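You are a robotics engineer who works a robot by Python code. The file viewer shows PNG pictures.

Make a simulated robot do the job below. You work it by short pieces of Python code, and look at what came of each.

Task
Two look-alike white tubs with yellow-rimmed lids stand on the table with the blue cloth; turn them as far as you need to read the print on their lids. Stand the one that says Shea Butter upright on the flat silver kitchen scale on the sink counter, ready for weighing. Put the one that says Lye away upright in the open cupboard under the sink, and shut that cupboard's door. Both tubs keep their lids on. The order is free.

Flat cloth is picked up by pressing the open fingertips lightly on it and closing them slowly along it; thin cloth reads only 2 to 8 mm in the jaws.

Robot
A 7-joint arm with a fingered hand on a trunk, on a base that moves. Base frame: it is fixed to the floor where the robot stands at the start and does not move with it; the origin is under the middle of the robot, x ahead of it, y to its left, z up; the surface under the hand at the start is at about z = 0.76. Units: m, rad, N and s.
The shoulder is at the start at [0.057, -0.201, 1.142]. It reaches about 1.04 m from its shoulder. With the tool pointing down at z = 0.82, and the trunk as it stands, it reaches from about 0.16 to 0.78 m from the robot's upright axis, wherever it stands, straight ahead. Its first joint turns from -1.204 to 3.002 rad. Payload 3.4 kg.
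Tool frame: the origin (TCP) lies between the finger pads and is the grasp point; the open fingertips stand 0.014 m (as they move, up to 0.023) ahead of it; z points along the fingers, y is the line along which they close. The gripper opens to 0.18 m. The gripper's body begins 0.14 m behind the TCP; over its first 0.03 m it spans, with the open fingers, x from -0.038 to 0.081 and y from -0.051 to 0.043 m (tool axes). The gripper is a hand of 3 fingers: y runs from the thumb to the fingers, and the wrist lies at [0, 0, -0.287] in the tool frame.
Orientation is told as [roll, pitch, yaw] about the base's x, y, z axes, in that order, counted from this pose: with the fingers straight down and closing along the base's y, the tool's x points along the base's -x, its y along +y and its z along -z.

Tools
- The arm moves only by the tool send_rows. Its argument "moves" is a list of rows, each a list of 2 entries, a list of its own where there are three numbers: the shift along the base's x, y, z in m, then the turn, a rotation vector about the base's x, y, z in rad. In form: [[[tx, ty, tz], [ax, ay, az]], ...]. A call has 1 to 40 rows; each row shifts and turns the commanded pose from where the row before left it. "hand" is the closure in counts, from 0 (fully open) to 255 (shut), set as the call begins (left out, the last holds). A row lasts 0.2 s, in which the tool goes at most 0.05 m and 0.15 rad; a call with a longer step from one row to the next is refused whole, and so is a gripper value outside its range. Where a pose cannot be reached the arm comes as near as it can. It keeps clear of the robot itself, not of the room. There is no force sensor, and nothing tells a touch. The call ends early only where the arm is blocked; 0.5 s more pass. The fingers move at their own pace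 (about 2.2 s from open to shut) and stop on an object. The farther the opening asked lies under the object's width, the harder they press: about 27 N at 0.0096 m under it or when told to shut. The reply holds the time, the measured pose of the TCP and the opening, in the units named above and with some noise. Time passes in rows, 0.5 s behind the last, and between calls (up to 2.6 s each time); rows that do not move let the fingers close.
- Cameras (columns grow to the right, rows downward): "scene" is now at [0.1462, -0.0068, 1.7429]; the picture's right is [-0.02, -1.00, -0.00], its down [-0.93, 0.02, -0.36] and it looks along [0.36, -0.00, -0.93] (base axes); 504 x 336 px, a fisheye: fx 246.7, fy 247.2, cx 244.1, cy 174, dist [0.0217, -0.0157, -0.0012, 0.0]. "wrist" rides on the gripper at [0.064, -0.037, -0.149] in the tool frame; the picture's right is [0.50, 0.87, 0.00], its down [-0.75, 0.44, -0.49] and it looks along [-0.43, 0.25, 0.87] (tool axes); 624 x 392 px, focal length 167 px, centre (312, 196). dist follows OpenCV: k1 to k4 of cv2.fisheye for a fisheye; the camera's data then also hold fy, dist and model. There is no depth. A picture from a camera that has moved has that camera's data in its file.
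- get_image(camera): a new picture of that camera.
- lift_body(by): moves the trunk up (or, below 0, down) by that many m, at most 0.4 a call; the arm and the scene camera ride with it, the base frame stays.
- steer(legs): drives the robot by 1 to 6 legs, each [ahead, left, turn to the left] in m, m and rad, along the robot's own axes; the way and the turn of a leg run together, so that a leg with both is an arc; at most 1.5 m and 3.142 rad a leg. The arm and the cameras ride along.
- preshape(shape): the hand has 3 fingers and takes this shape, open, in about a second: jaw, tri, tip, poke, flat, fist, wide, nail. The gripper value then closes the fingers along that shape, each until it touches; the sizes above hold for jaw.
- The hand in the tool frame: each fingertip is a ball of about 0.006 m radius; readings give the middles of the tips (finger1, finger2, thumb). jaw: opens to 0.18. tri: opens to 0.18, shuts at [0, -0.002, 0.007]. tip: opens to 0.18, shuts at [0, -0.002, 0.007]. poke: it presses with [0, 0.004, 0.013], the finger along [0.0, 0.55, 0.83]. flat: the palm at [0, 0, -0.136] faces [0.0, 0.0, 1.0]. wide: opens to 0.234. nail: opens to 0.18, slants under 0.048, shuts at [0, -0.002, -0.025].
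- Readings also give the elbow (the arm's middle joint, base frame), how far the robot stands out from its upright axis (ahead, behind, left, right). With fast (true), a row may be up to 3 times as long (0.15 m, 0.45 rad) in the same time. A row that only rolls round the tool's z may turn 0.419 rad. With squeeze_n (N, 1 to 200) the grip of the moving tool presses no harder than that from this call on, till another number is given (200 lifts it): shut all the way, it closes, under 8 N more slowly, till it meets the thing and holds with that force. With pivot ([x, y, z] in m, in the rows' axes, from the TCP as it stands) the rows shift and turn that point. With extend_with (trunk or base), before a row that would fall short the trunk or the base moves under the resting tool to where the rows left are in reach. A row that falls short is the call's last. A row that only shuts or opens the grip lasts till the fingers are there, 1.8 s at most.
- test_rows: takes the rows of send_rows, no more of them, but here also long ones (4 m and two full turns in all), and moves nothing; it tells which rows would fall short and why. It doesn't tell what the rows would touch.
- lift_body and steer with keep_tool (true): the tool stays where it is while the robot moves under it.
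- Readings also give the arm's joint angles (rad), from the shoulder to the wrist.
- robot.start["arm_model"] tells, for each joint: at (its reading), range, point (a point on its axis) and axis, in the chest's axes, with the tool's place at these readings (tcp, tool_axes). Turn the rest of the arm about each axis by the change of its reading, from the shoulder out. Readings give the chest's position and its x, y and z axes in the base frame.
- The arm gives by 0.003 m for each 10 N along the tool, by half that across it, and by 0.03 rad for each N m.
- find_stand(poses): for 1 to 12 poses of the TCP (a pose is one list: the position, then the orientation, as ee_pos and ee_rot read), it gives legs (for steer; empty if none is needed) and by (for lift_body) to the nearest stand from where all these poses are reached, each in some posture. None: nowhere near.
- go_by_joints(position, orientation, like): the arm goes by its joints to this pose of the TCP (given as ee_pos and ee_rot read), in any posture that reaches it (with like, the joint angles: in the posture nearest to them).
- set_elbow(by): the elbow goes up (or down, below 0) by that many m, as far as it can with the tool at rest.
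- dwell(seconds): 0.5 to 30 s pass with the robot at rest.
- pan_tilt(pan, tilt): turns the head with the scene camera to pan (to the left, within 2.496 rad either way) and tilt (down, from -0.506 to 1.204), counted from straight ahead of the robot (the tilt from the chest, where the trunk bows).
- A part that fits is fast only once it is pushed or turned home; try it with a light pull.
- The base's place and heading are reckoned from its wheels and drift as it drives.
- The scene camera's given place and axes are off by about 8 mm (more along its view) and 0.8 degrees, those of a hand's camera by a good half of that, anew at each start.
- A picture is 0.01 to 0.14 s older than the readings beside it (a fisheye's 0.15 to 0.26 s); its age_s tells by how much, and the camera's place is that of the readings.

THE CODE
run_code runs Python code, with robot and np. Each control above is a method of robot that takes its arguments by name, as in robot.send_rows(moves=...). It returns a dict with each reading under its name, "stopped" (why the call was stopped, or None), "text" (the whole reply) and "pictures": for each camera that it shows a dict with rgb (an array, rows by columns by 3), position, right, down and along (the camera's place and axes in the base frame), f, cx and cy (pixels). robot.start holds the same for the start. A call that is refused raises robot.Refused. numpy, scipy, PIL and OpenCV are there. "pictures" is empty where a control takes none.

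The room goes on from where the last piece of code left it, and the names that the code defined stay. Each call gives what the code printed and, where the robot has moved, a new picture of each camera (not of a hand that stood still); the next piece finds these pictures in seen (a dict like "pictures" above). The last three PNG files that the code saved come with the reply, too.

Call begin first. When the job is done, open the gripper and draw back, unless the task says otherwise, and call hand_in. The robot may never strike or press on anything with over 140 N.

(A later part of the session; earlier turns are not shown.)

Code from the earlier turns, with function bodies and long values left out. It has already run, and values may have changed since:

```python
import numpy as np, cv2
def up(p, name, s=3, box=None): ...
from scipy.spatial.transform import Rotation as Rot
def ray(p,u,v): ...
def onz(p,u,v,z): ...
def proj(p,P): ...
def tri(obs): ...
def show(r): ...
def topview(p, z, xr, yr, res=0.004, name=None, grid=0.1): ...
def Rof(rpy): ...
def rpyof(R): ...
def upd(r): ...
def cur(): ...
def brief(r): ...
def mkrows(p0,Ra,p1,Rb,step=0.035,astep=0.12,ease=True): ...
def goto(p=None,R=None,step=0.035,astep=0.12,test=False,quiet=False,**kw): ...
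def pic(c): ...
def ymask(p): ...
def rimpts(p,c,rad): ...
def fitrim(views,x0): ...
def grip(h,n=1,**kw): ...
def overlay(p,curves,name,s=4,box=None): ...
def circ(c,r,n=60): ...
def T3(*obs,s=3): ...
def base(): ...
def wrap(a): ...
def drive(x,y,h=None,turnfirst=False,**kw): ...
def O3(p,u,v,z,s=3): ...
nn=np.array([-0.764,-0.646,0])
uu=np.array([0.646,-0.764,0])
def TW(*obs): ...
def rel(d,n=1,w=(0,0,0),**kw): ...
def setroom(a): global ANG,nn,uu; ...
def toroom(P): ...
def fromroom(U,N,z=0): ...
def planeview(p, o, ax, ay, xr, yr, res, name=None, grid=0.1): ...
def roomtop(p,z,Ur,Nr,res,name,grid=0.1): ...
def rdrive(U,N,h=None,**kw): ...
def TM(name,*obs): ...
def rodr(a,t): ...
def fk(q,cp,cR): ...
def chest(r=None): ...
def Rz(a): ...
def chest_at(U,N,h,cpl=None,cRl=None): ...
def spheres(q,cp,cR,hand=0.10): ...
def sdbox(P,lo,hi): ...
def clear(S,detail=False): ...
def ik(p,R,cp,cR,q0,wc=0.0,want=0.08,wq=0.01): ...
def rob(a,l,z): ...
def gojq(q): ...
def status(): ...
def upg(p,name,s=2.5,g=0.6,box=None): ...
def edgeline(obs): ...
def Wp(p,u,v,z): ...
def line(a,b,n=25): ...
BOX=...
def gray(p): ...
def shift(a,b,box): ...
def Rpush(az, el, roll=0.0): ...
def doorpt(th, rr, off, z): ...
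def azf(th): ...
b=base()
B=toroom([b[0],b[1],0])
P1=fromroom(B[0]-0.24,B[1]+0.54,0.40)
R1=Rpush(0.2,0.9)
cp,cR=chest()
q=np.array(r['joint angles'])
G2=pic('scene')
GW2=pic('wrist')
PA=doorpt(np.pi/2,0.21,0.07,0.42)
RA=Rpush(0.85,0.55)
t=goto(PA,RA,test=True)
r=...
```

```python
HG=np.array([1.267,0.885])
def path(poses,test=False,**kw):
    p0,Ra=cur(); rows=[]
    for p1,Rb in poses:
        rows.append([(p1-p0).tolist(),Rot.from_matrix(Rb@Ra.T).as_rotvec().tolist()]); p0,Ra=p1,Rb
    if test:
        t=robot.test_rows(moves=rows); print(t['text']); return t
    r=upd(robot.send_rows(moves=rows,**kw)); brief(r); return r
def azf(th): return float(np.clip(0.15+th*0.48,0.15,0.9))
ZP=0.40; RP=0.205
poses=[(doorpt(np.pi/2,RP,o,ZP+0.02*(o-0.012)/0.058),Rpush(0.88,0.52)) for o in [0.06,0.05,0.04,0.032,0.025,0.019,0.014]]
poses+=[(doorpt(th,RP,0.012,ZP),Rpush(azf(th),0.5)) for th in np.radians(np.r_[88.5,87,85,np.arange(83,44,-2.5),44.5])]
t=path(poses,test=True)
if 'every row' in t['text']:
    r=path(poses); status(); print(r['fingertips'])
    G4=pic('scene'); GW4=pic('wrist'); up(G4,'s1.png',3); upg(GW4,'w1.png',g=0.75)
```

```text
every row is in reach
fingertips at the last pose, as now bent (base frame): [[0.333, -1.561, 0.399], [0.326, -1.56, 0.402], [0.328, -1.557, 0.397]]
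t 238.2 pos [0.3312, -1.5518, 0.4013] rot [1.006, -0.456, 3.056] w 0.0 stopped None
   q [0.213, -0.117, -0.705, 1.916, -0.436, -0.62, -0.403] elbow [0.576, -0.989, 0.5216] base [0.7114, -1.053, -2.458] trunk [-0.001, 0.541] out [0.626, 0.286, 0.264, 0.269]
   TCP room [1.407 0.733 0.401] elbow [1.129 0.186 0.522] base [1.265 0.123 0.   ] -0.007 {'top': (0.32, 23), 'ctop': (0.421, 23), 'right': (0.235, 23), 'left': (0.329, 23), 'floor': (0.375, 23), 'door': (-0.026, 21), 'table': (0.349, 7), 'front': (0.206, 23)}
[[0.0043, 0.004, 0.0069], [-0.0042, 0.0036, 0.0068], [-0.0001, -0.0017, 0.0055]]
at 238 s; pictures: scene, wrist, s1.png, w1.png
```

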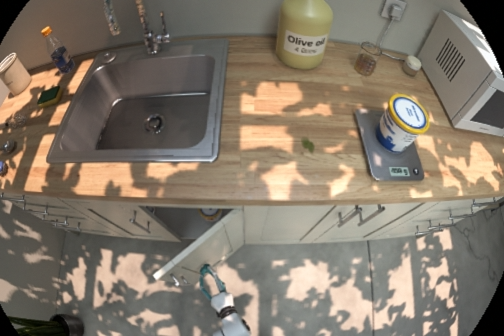

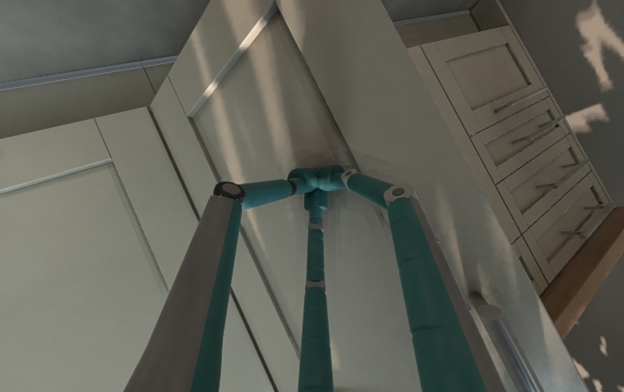

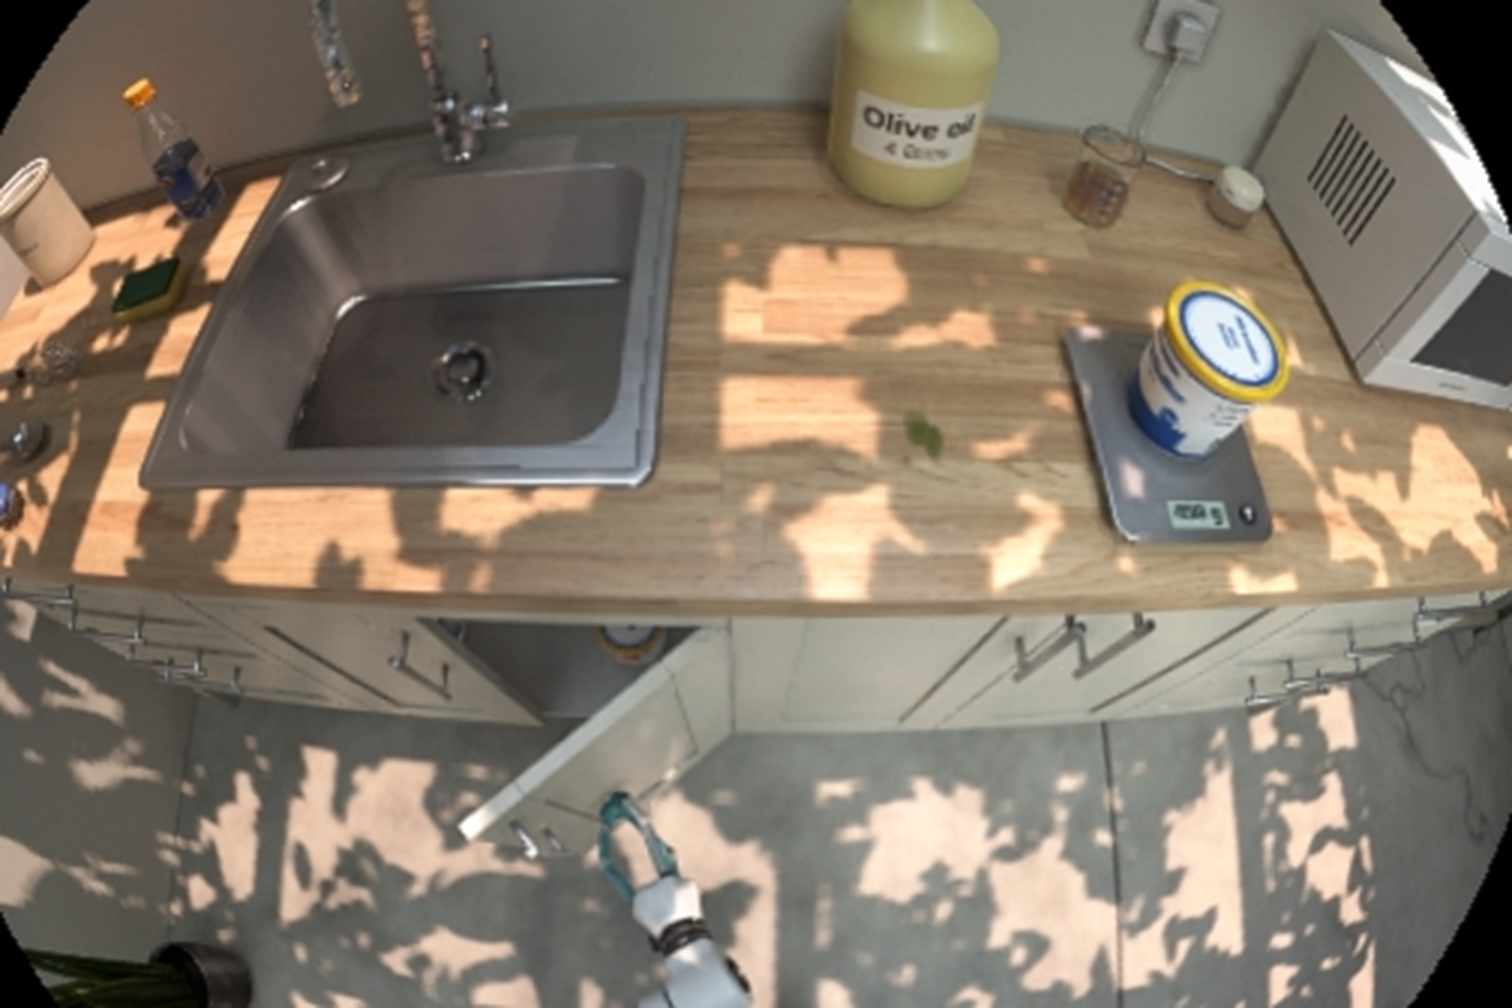

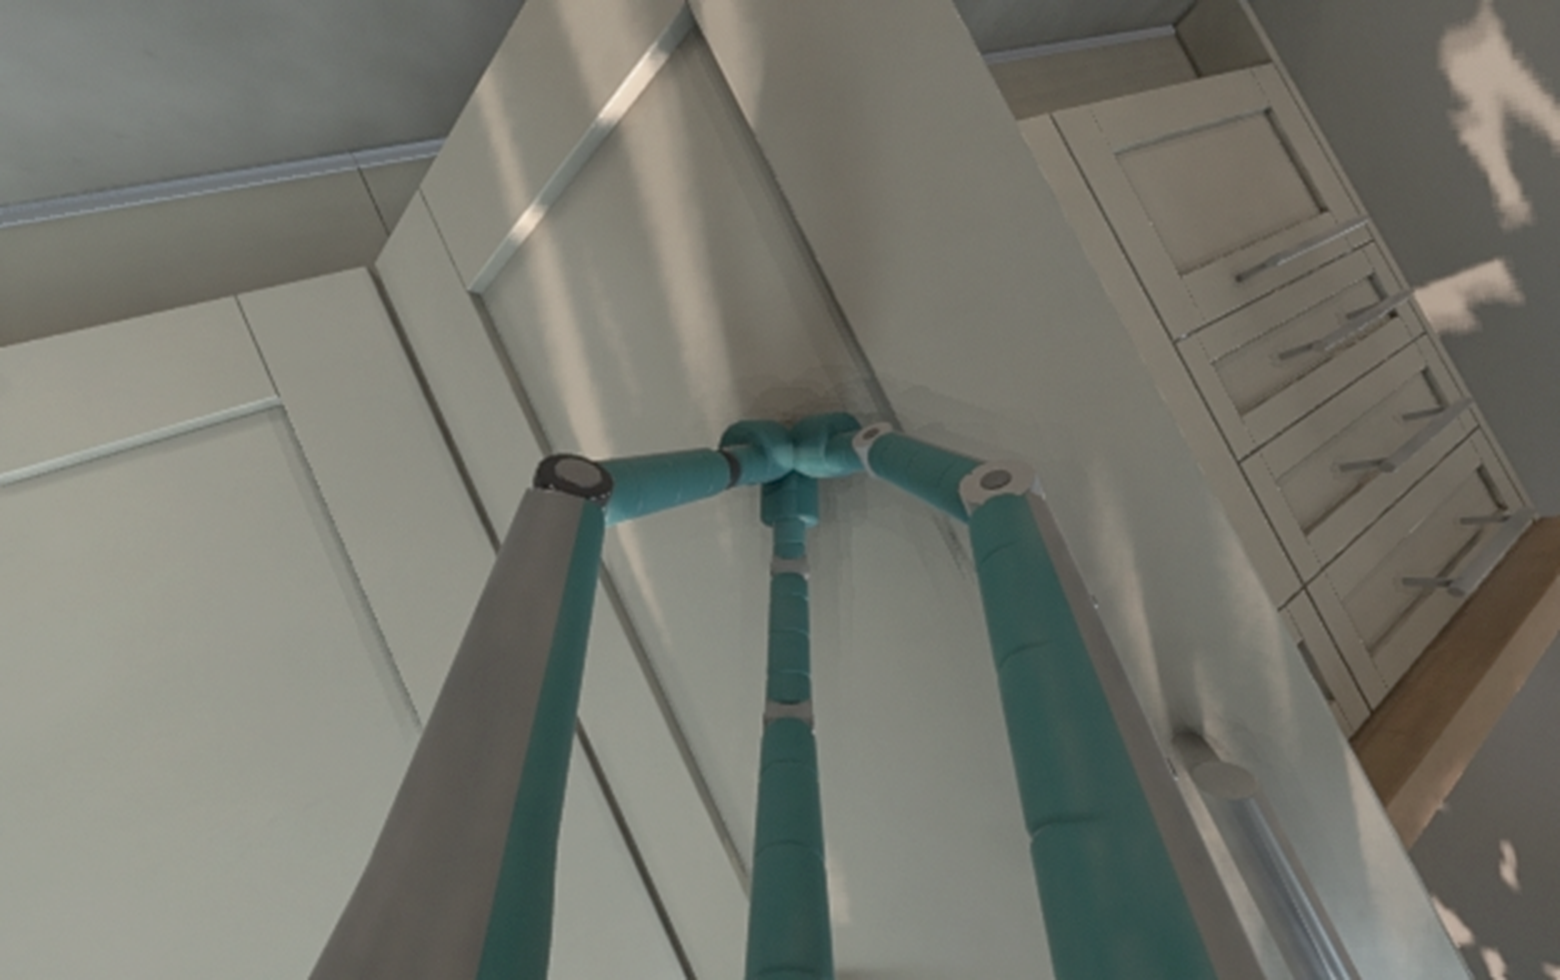

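```python
def doorang(p,a,b):
    A=Wp(p,*a,0.151); B_=Wp(p,*b,0.151); d=B_-A; return np.degrees(np.arctan2(-d[1],d[0])),A,B_
print(doorang(GW4,(373,266),(526,0)), doorang(GW4,(0,347),(367,267)))
poses=[(doorpt(th,RP,0.012,ZP),Rpush(azf(th)+0.1*(1-th/0.78),0.5)) for th in np.radians(np.r_[43.5,np.arange(41.5,8,-2.5),7.5,6.5,6])]
t=path(poses,test=True)
if 'every row' in t['text']:
    r=path(poses); status(); print(r['fingertips'])
    G5=pic('scene'); GW5=pic('wrist'); up(G5,'s1.png',3); upg(GW5,'w1.png',g=0.75)
```

```text
(np.float64(41.84920657515075), array([1.25998182, 0.88102137, 0.151     ]), array([1.402244  , 0.75360428, 0.151     ])) (np.float64(-1.2153553825292858), array([1.08462285, 0.87705422, 0.151     ]), array([1.25668333, 0.8807045 , 0.151     ]))
every row is in reach
fingertips at the last pose, as now bent (base frame): [[0.28, -1.685, 0.398], [0.273, -1.683, 0.401], [0.276, -1.679, 0.395]]
t 243.2 pos [0.2785, -1.6773, 0.3999] rot [1.015, -0.456, 2.816] w 0.0 stopped None
   q [0.747, -0.093, -1.018, 1.435, -0.787, -0.86, 0.529] elbow [0.4214, -1.1047, 0.5105] base [0.7114, -1.053, -2.458] trunk [-0.001, 0.541] out [0.746, 0.286, 0.264, 0.269]
   TCP room [1.47  0.854 0.4  ] elbow [1.12  0.379 0.51 ] base [1.265 0.123 0.   ] -0.007 {'top': (0.249, 23), 'ctop': (0.351, 19), 'right': (0.179, 23), 'left': (0.187, 23), 'floor': (0.307, 24), 'door': (0.022, 14), 'table': (0.444, 0), 'front': (0.178, 23)}
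[[0.0043, 0.004, 0.0069], [-0.0042, 0.0036, 0.0068], [-0.0001, -0.0017, 0.0055]]
at 243 s; pictures: scene, wrist, s1.png, w1.png
```

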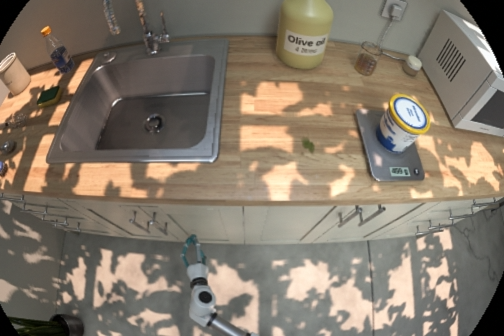

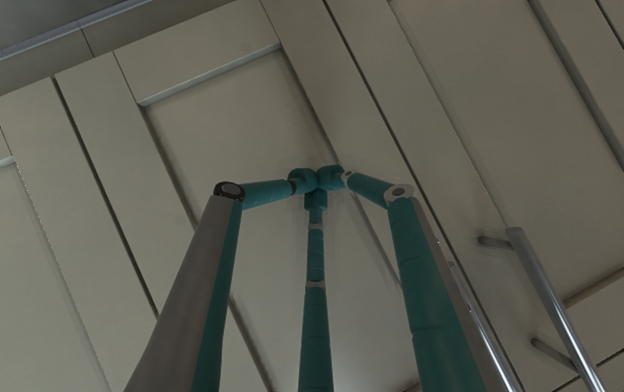

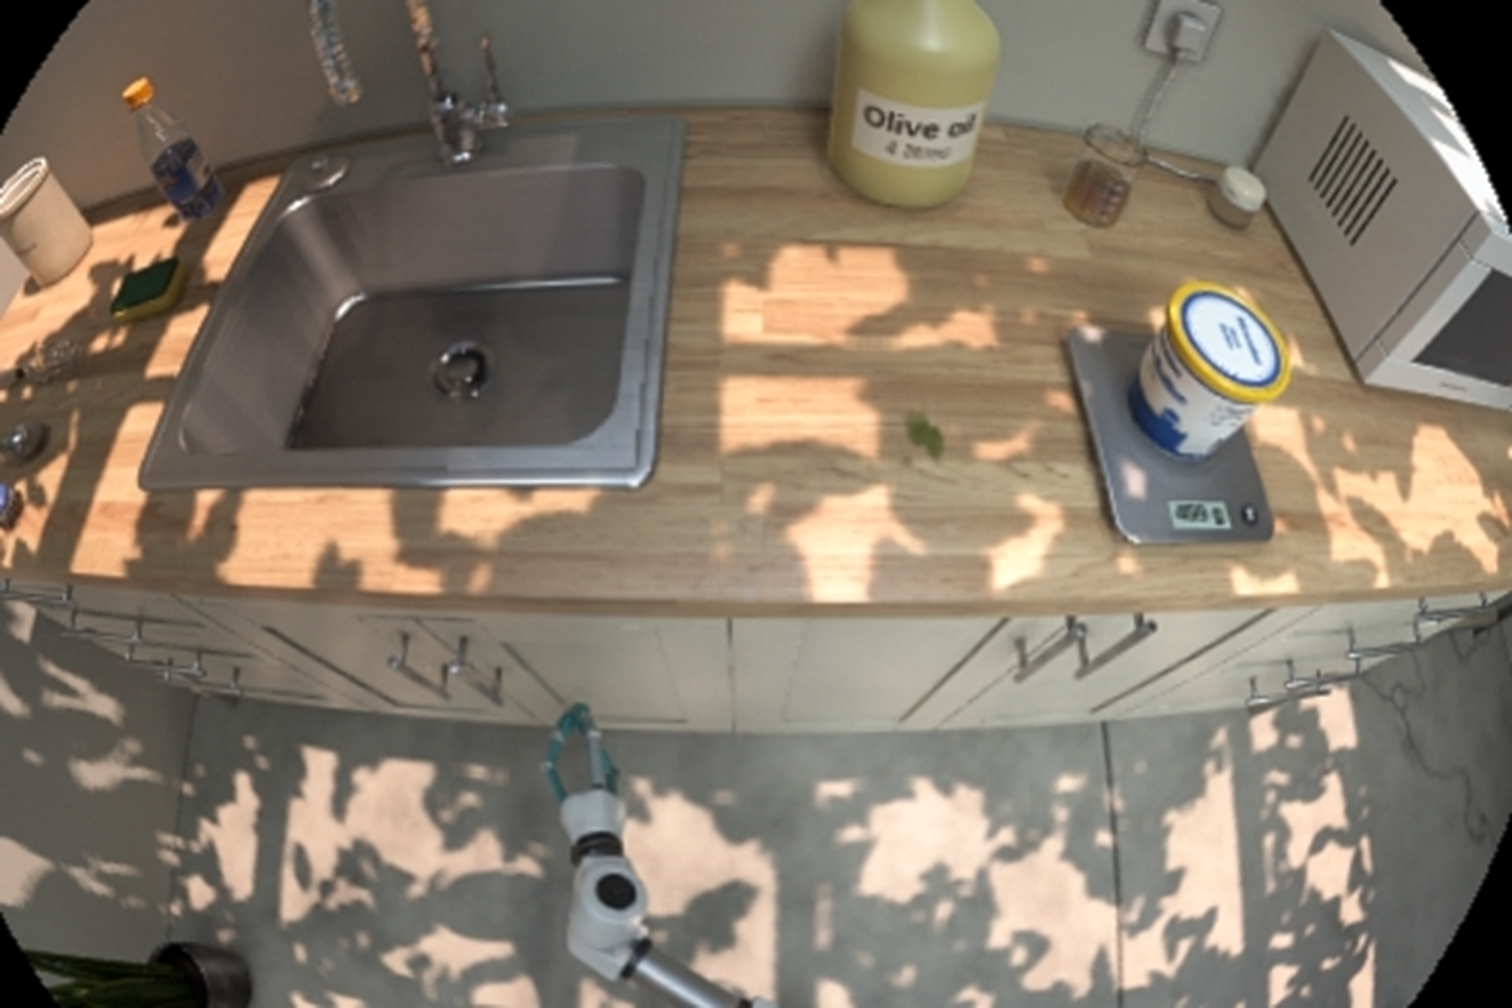

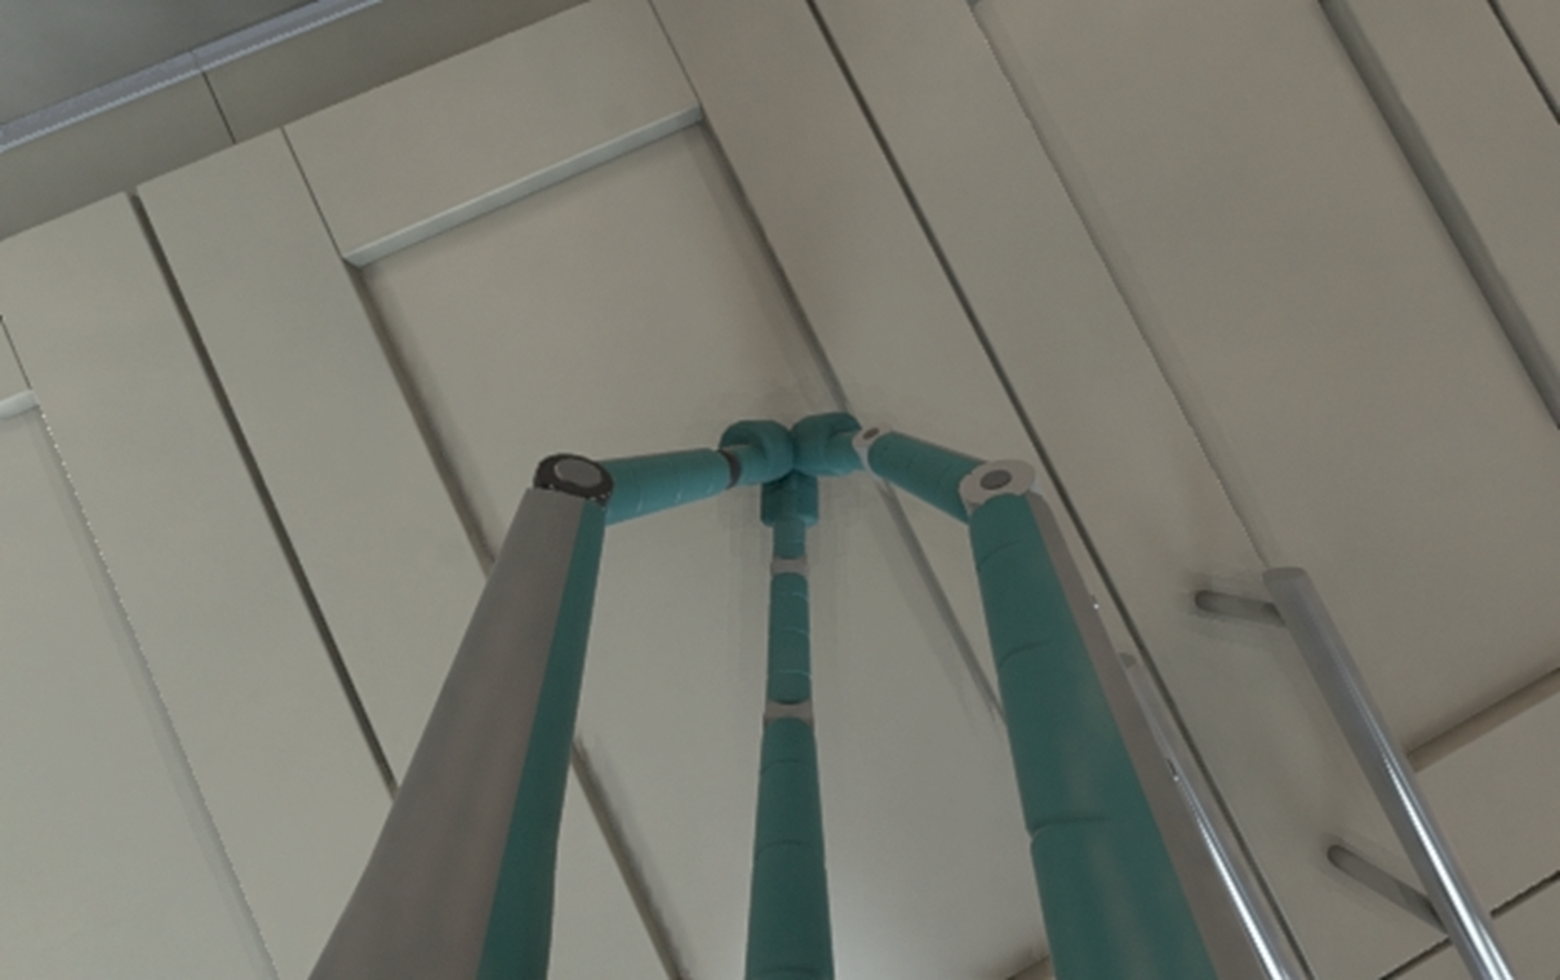

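```python
print(doorang(GW5,(137,187),(590,0)), doorang(GW5,(0,240),(127,191)))
p,R=cur()
r=goto(p-0.17*nn+0.03*uu,step=0.025); status()
r=upd(robot.dwell(seconds=2))
G6=pic('scene'); GW6=pic('wrist'); up(G6,'s1.png',6,(90,180,290,270)); upg(GW6,'w1.png',g=0.75)
```

```text
(np.float64(-0.5520151274337582), array([1.26314606, 0.88083763, 0.151     ]), array([1.48984367, 0.88302181, 0.151     ])) (np.float64(-1.6596000731167944), array([1.20157673, 0.87910174, 0.151     ]), array([1.258491  , 0.88075075, 0.151     ]))
t 245.7 pos [0.43, -1.5888, 0.3993] rot [1.015, -0.456, 2.816] w 0.0 stopped None
   q [0.469, -0.056, -1.197, 1.597, -1.084, -1.002, 0.649] elbow [0.5002, -1.0279, 0.5035] base [0.7115, -1.053, -2.458] trunk [-0.001, 0.541] out [0.58, 0.286, 0.284, 0.269]
   TCP room [1.499 0.681 0.399] elbow [1.111 0.269 0.503] base [1.265 0.123 0.   ] -0.007 {'top': (0.374, 23), 'ctop': (0.462, 23), 'right': (0.338, 23), 'left': (0.321, 23), 'floor': (0.42, 23), 'door': (0.123, 22), 'table': (0.406, 7), 'front': (0.32, 23)}
at 248 s; pictures: scene, wrist, s1.png, w1.png
```

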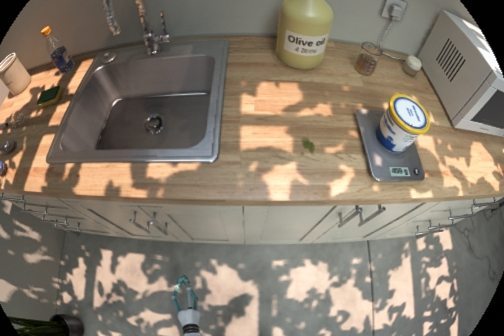

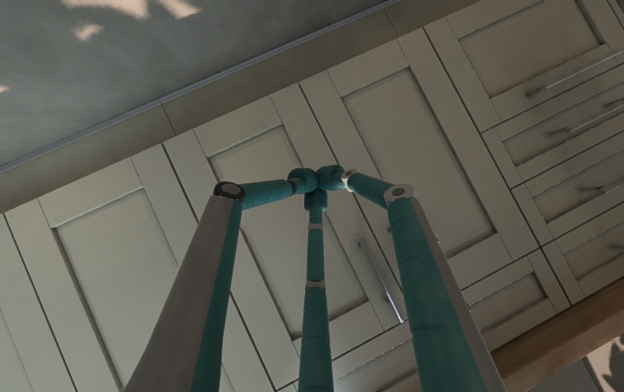

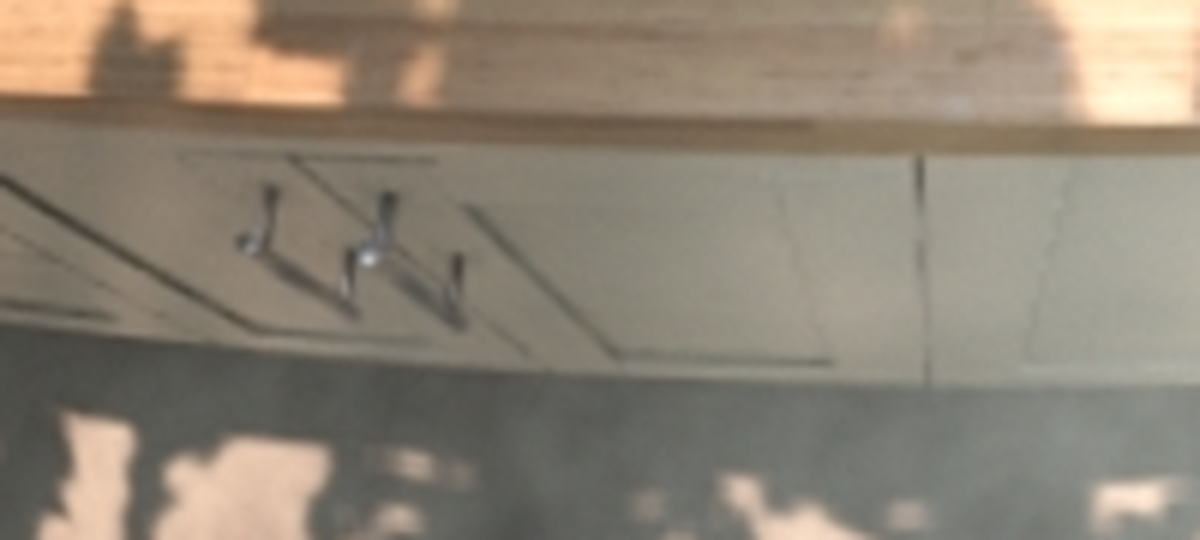

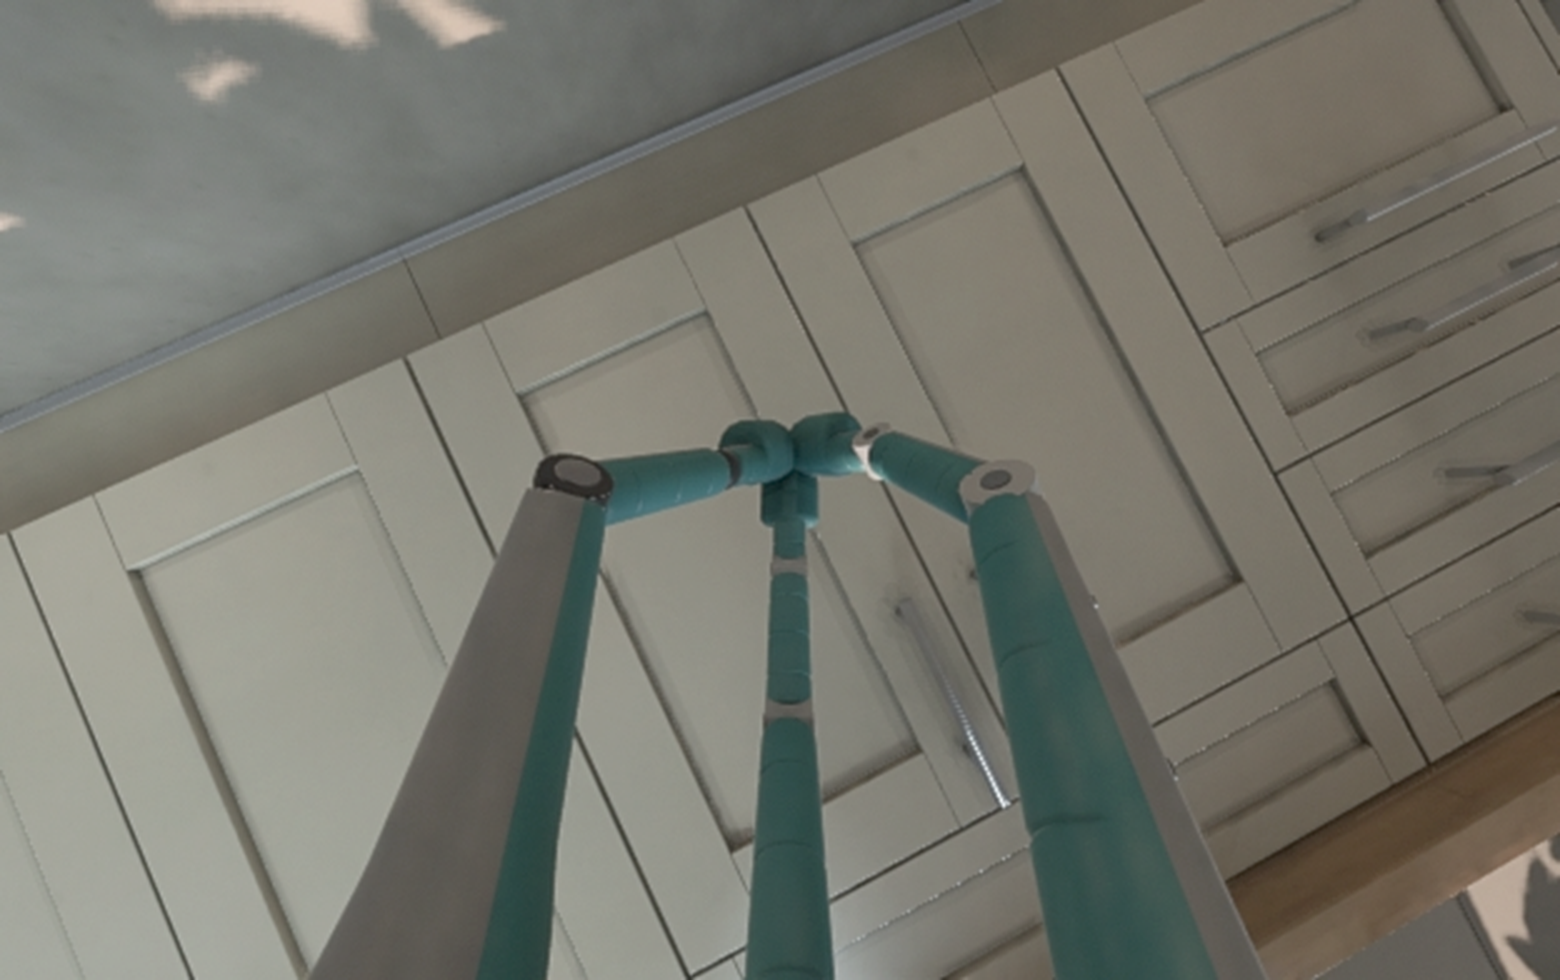

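```python
r=grip(0,3)
r=rdrive(1.5,-0.05); status()
r=upd(robot.lift_body(by=0.28)); brief(r)
r=upd(robot.pan_tilt(pan=-0.2,tilt=0.8)); H1=pic('scene'); up(H1,'s1.png',3)
r=upd(robot.pan_tilt(pan=-2.1,tilt=0.8)); H2=pic('scene'); up(H2,'s2.png',3)
r=upd(robot.pan_tilt(pan=-0.2,tilt=0.8))
```

```text
grip 0.1791 [[0.083, 0.0481, 0.007], [-0.0827, 0.0475, 0.0071], [0.0009, -0.0957, 0.006]] None
t 251.5 pos [0.7073, -1.6587, 0.3967] rot [1.01, -0.459, 2.819] w 0.1791 stopped None
   q [0.469, -0.058, -1.197, 1.593, -1.082, -1.002, 0.648] elbow [0.7787, -1.0967, 0.5016] base [0.9855, -1.1207, -2.463] trunk [-0.001, 0.542] out [0.624, 0.284, 0.346, 0.268]
   room [ 1.492 -0.046  0.   ] dh -0.012
   TCP room [1.729 0.512 0.397] elbow [1.341 0.099 0.502] base [ 1.492 -0.046  0.   ] -0.012 {'top': (0.521, 23), 'ctop': (0.582, 23), 'right': (0.608, 23), 'left': (0.465, 23), 'floor': (0.56, 23), 'door': (0.369, 8), 'table': (0.387, 1), 'front': (0.6, 23)}
t 255.5 pos [0.7084, -1.6574, 0.6782] rot [1.012, -0.458, 2.818] w 0.1791 stopped None
   q [0.298, -0.072, -1.185, 1.4, -0.81, -0.96, 0.695] elbow [0.7863, -1.0895, 0.803] base [0.9854, -1.1204, -2.463] trunk [-0.281, 0.262] out [0.624, 0.287, 0.344, 0.268]
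at 261 s; pictures: scene, wrist, s1.png, s2.png
```

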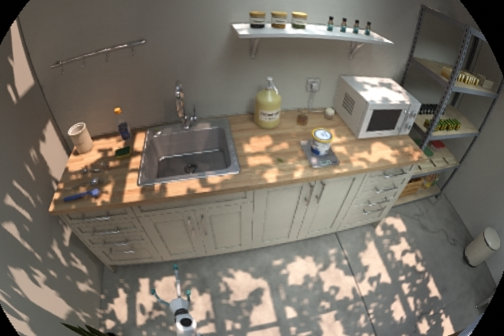

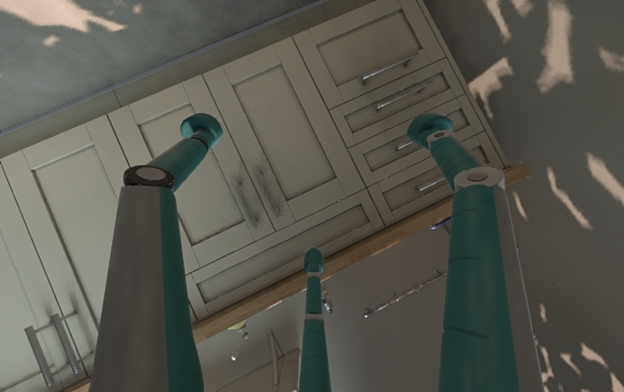

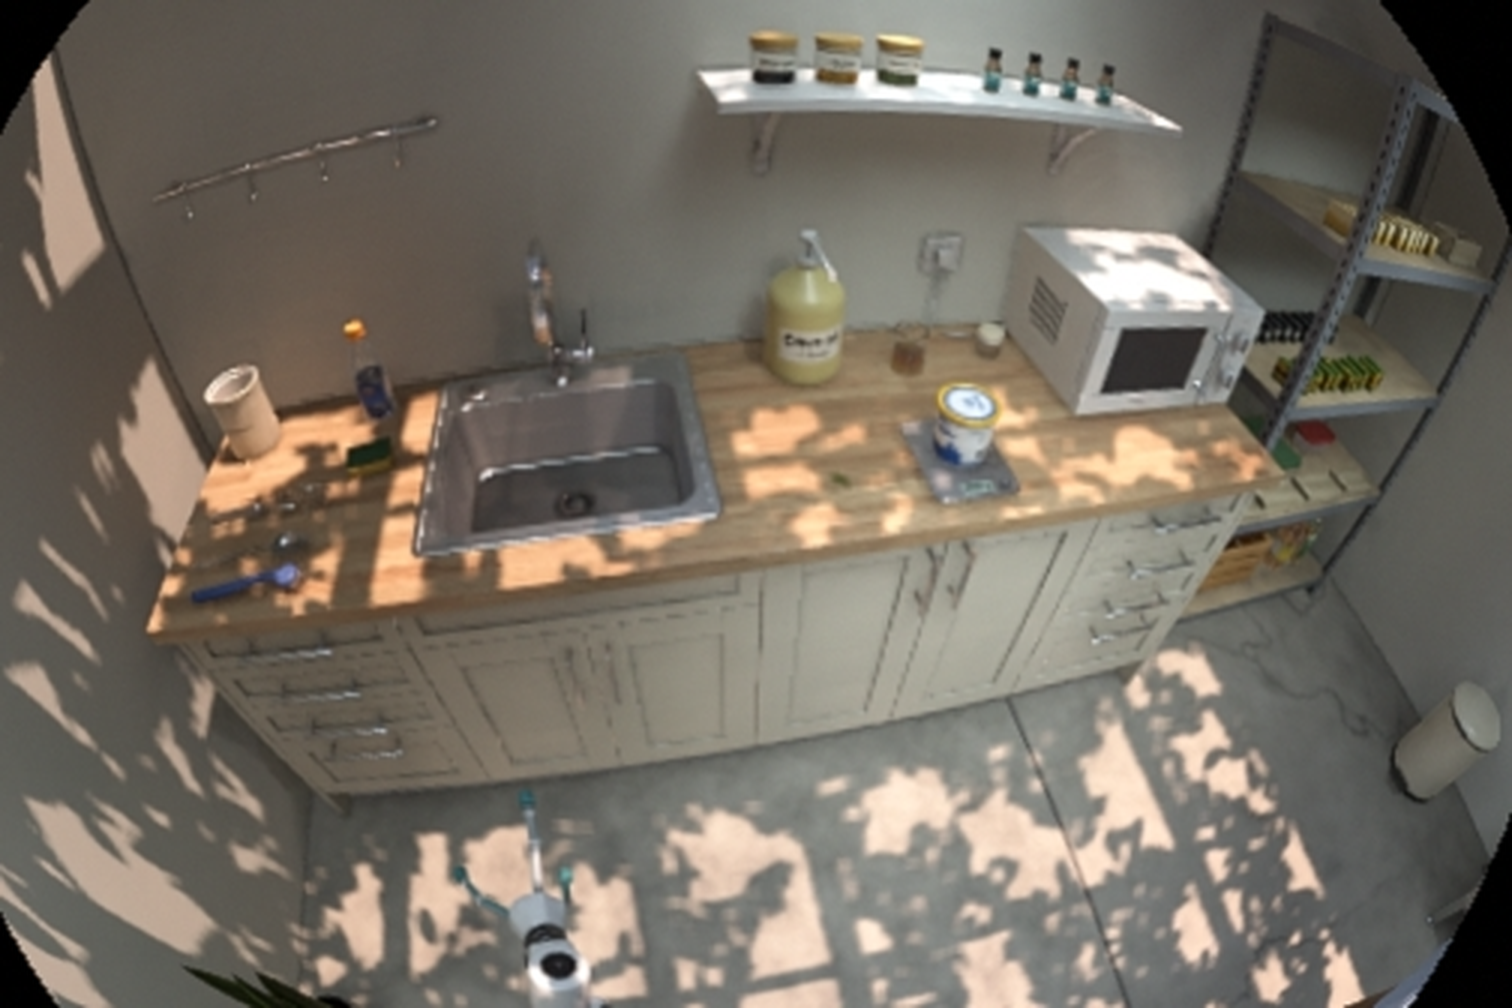

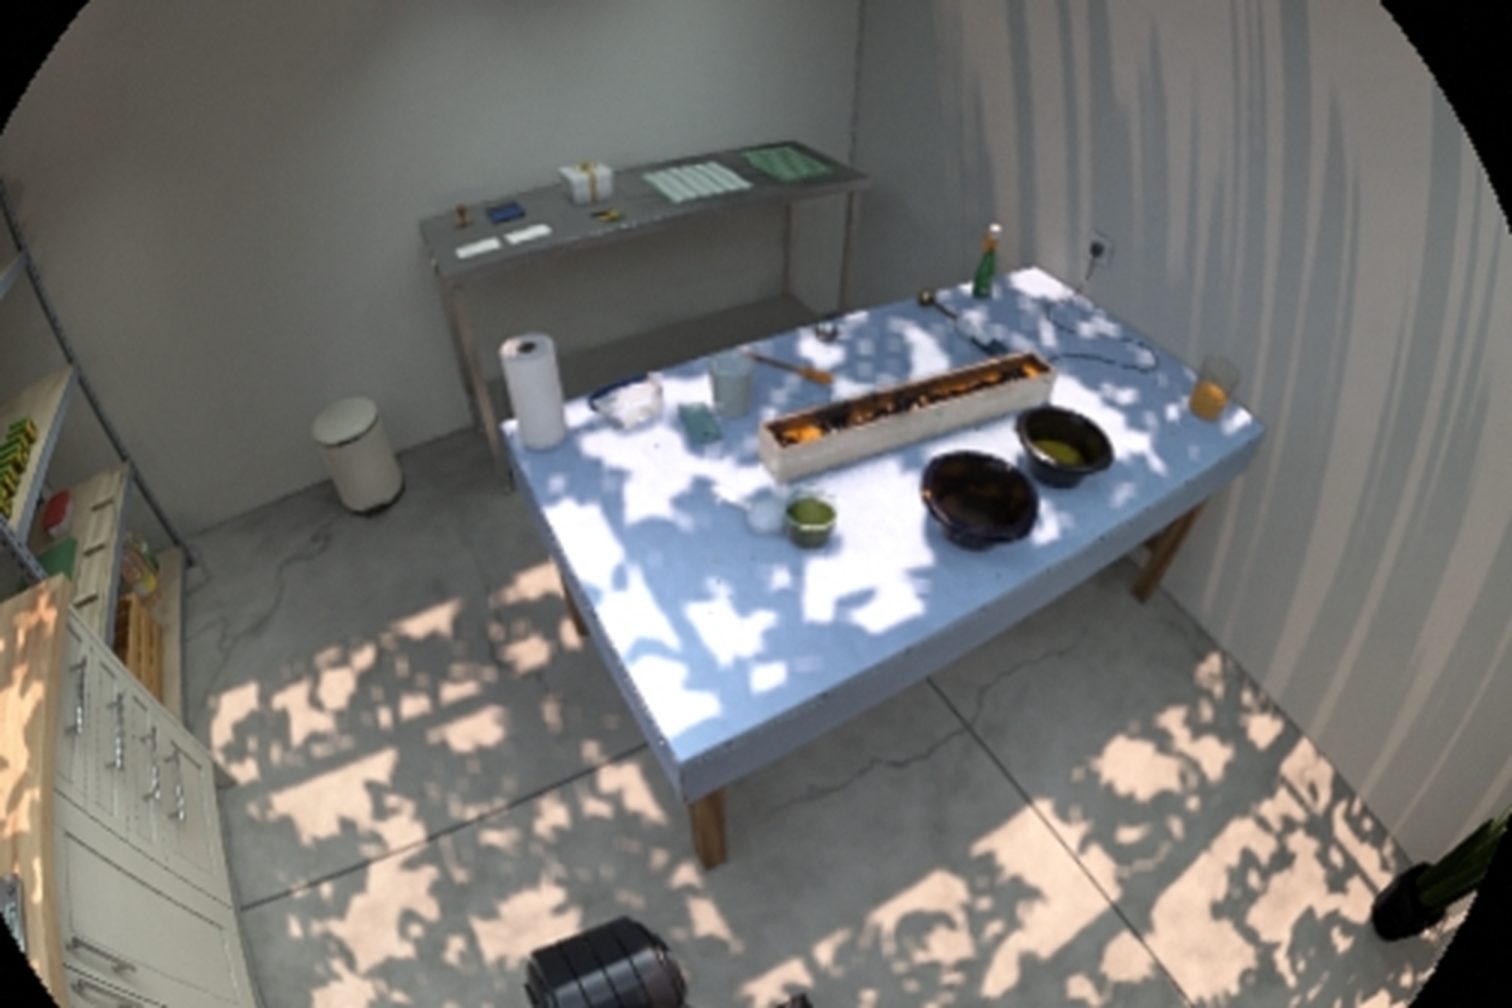

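Request:
hand_in()

```text
Handed in.
```

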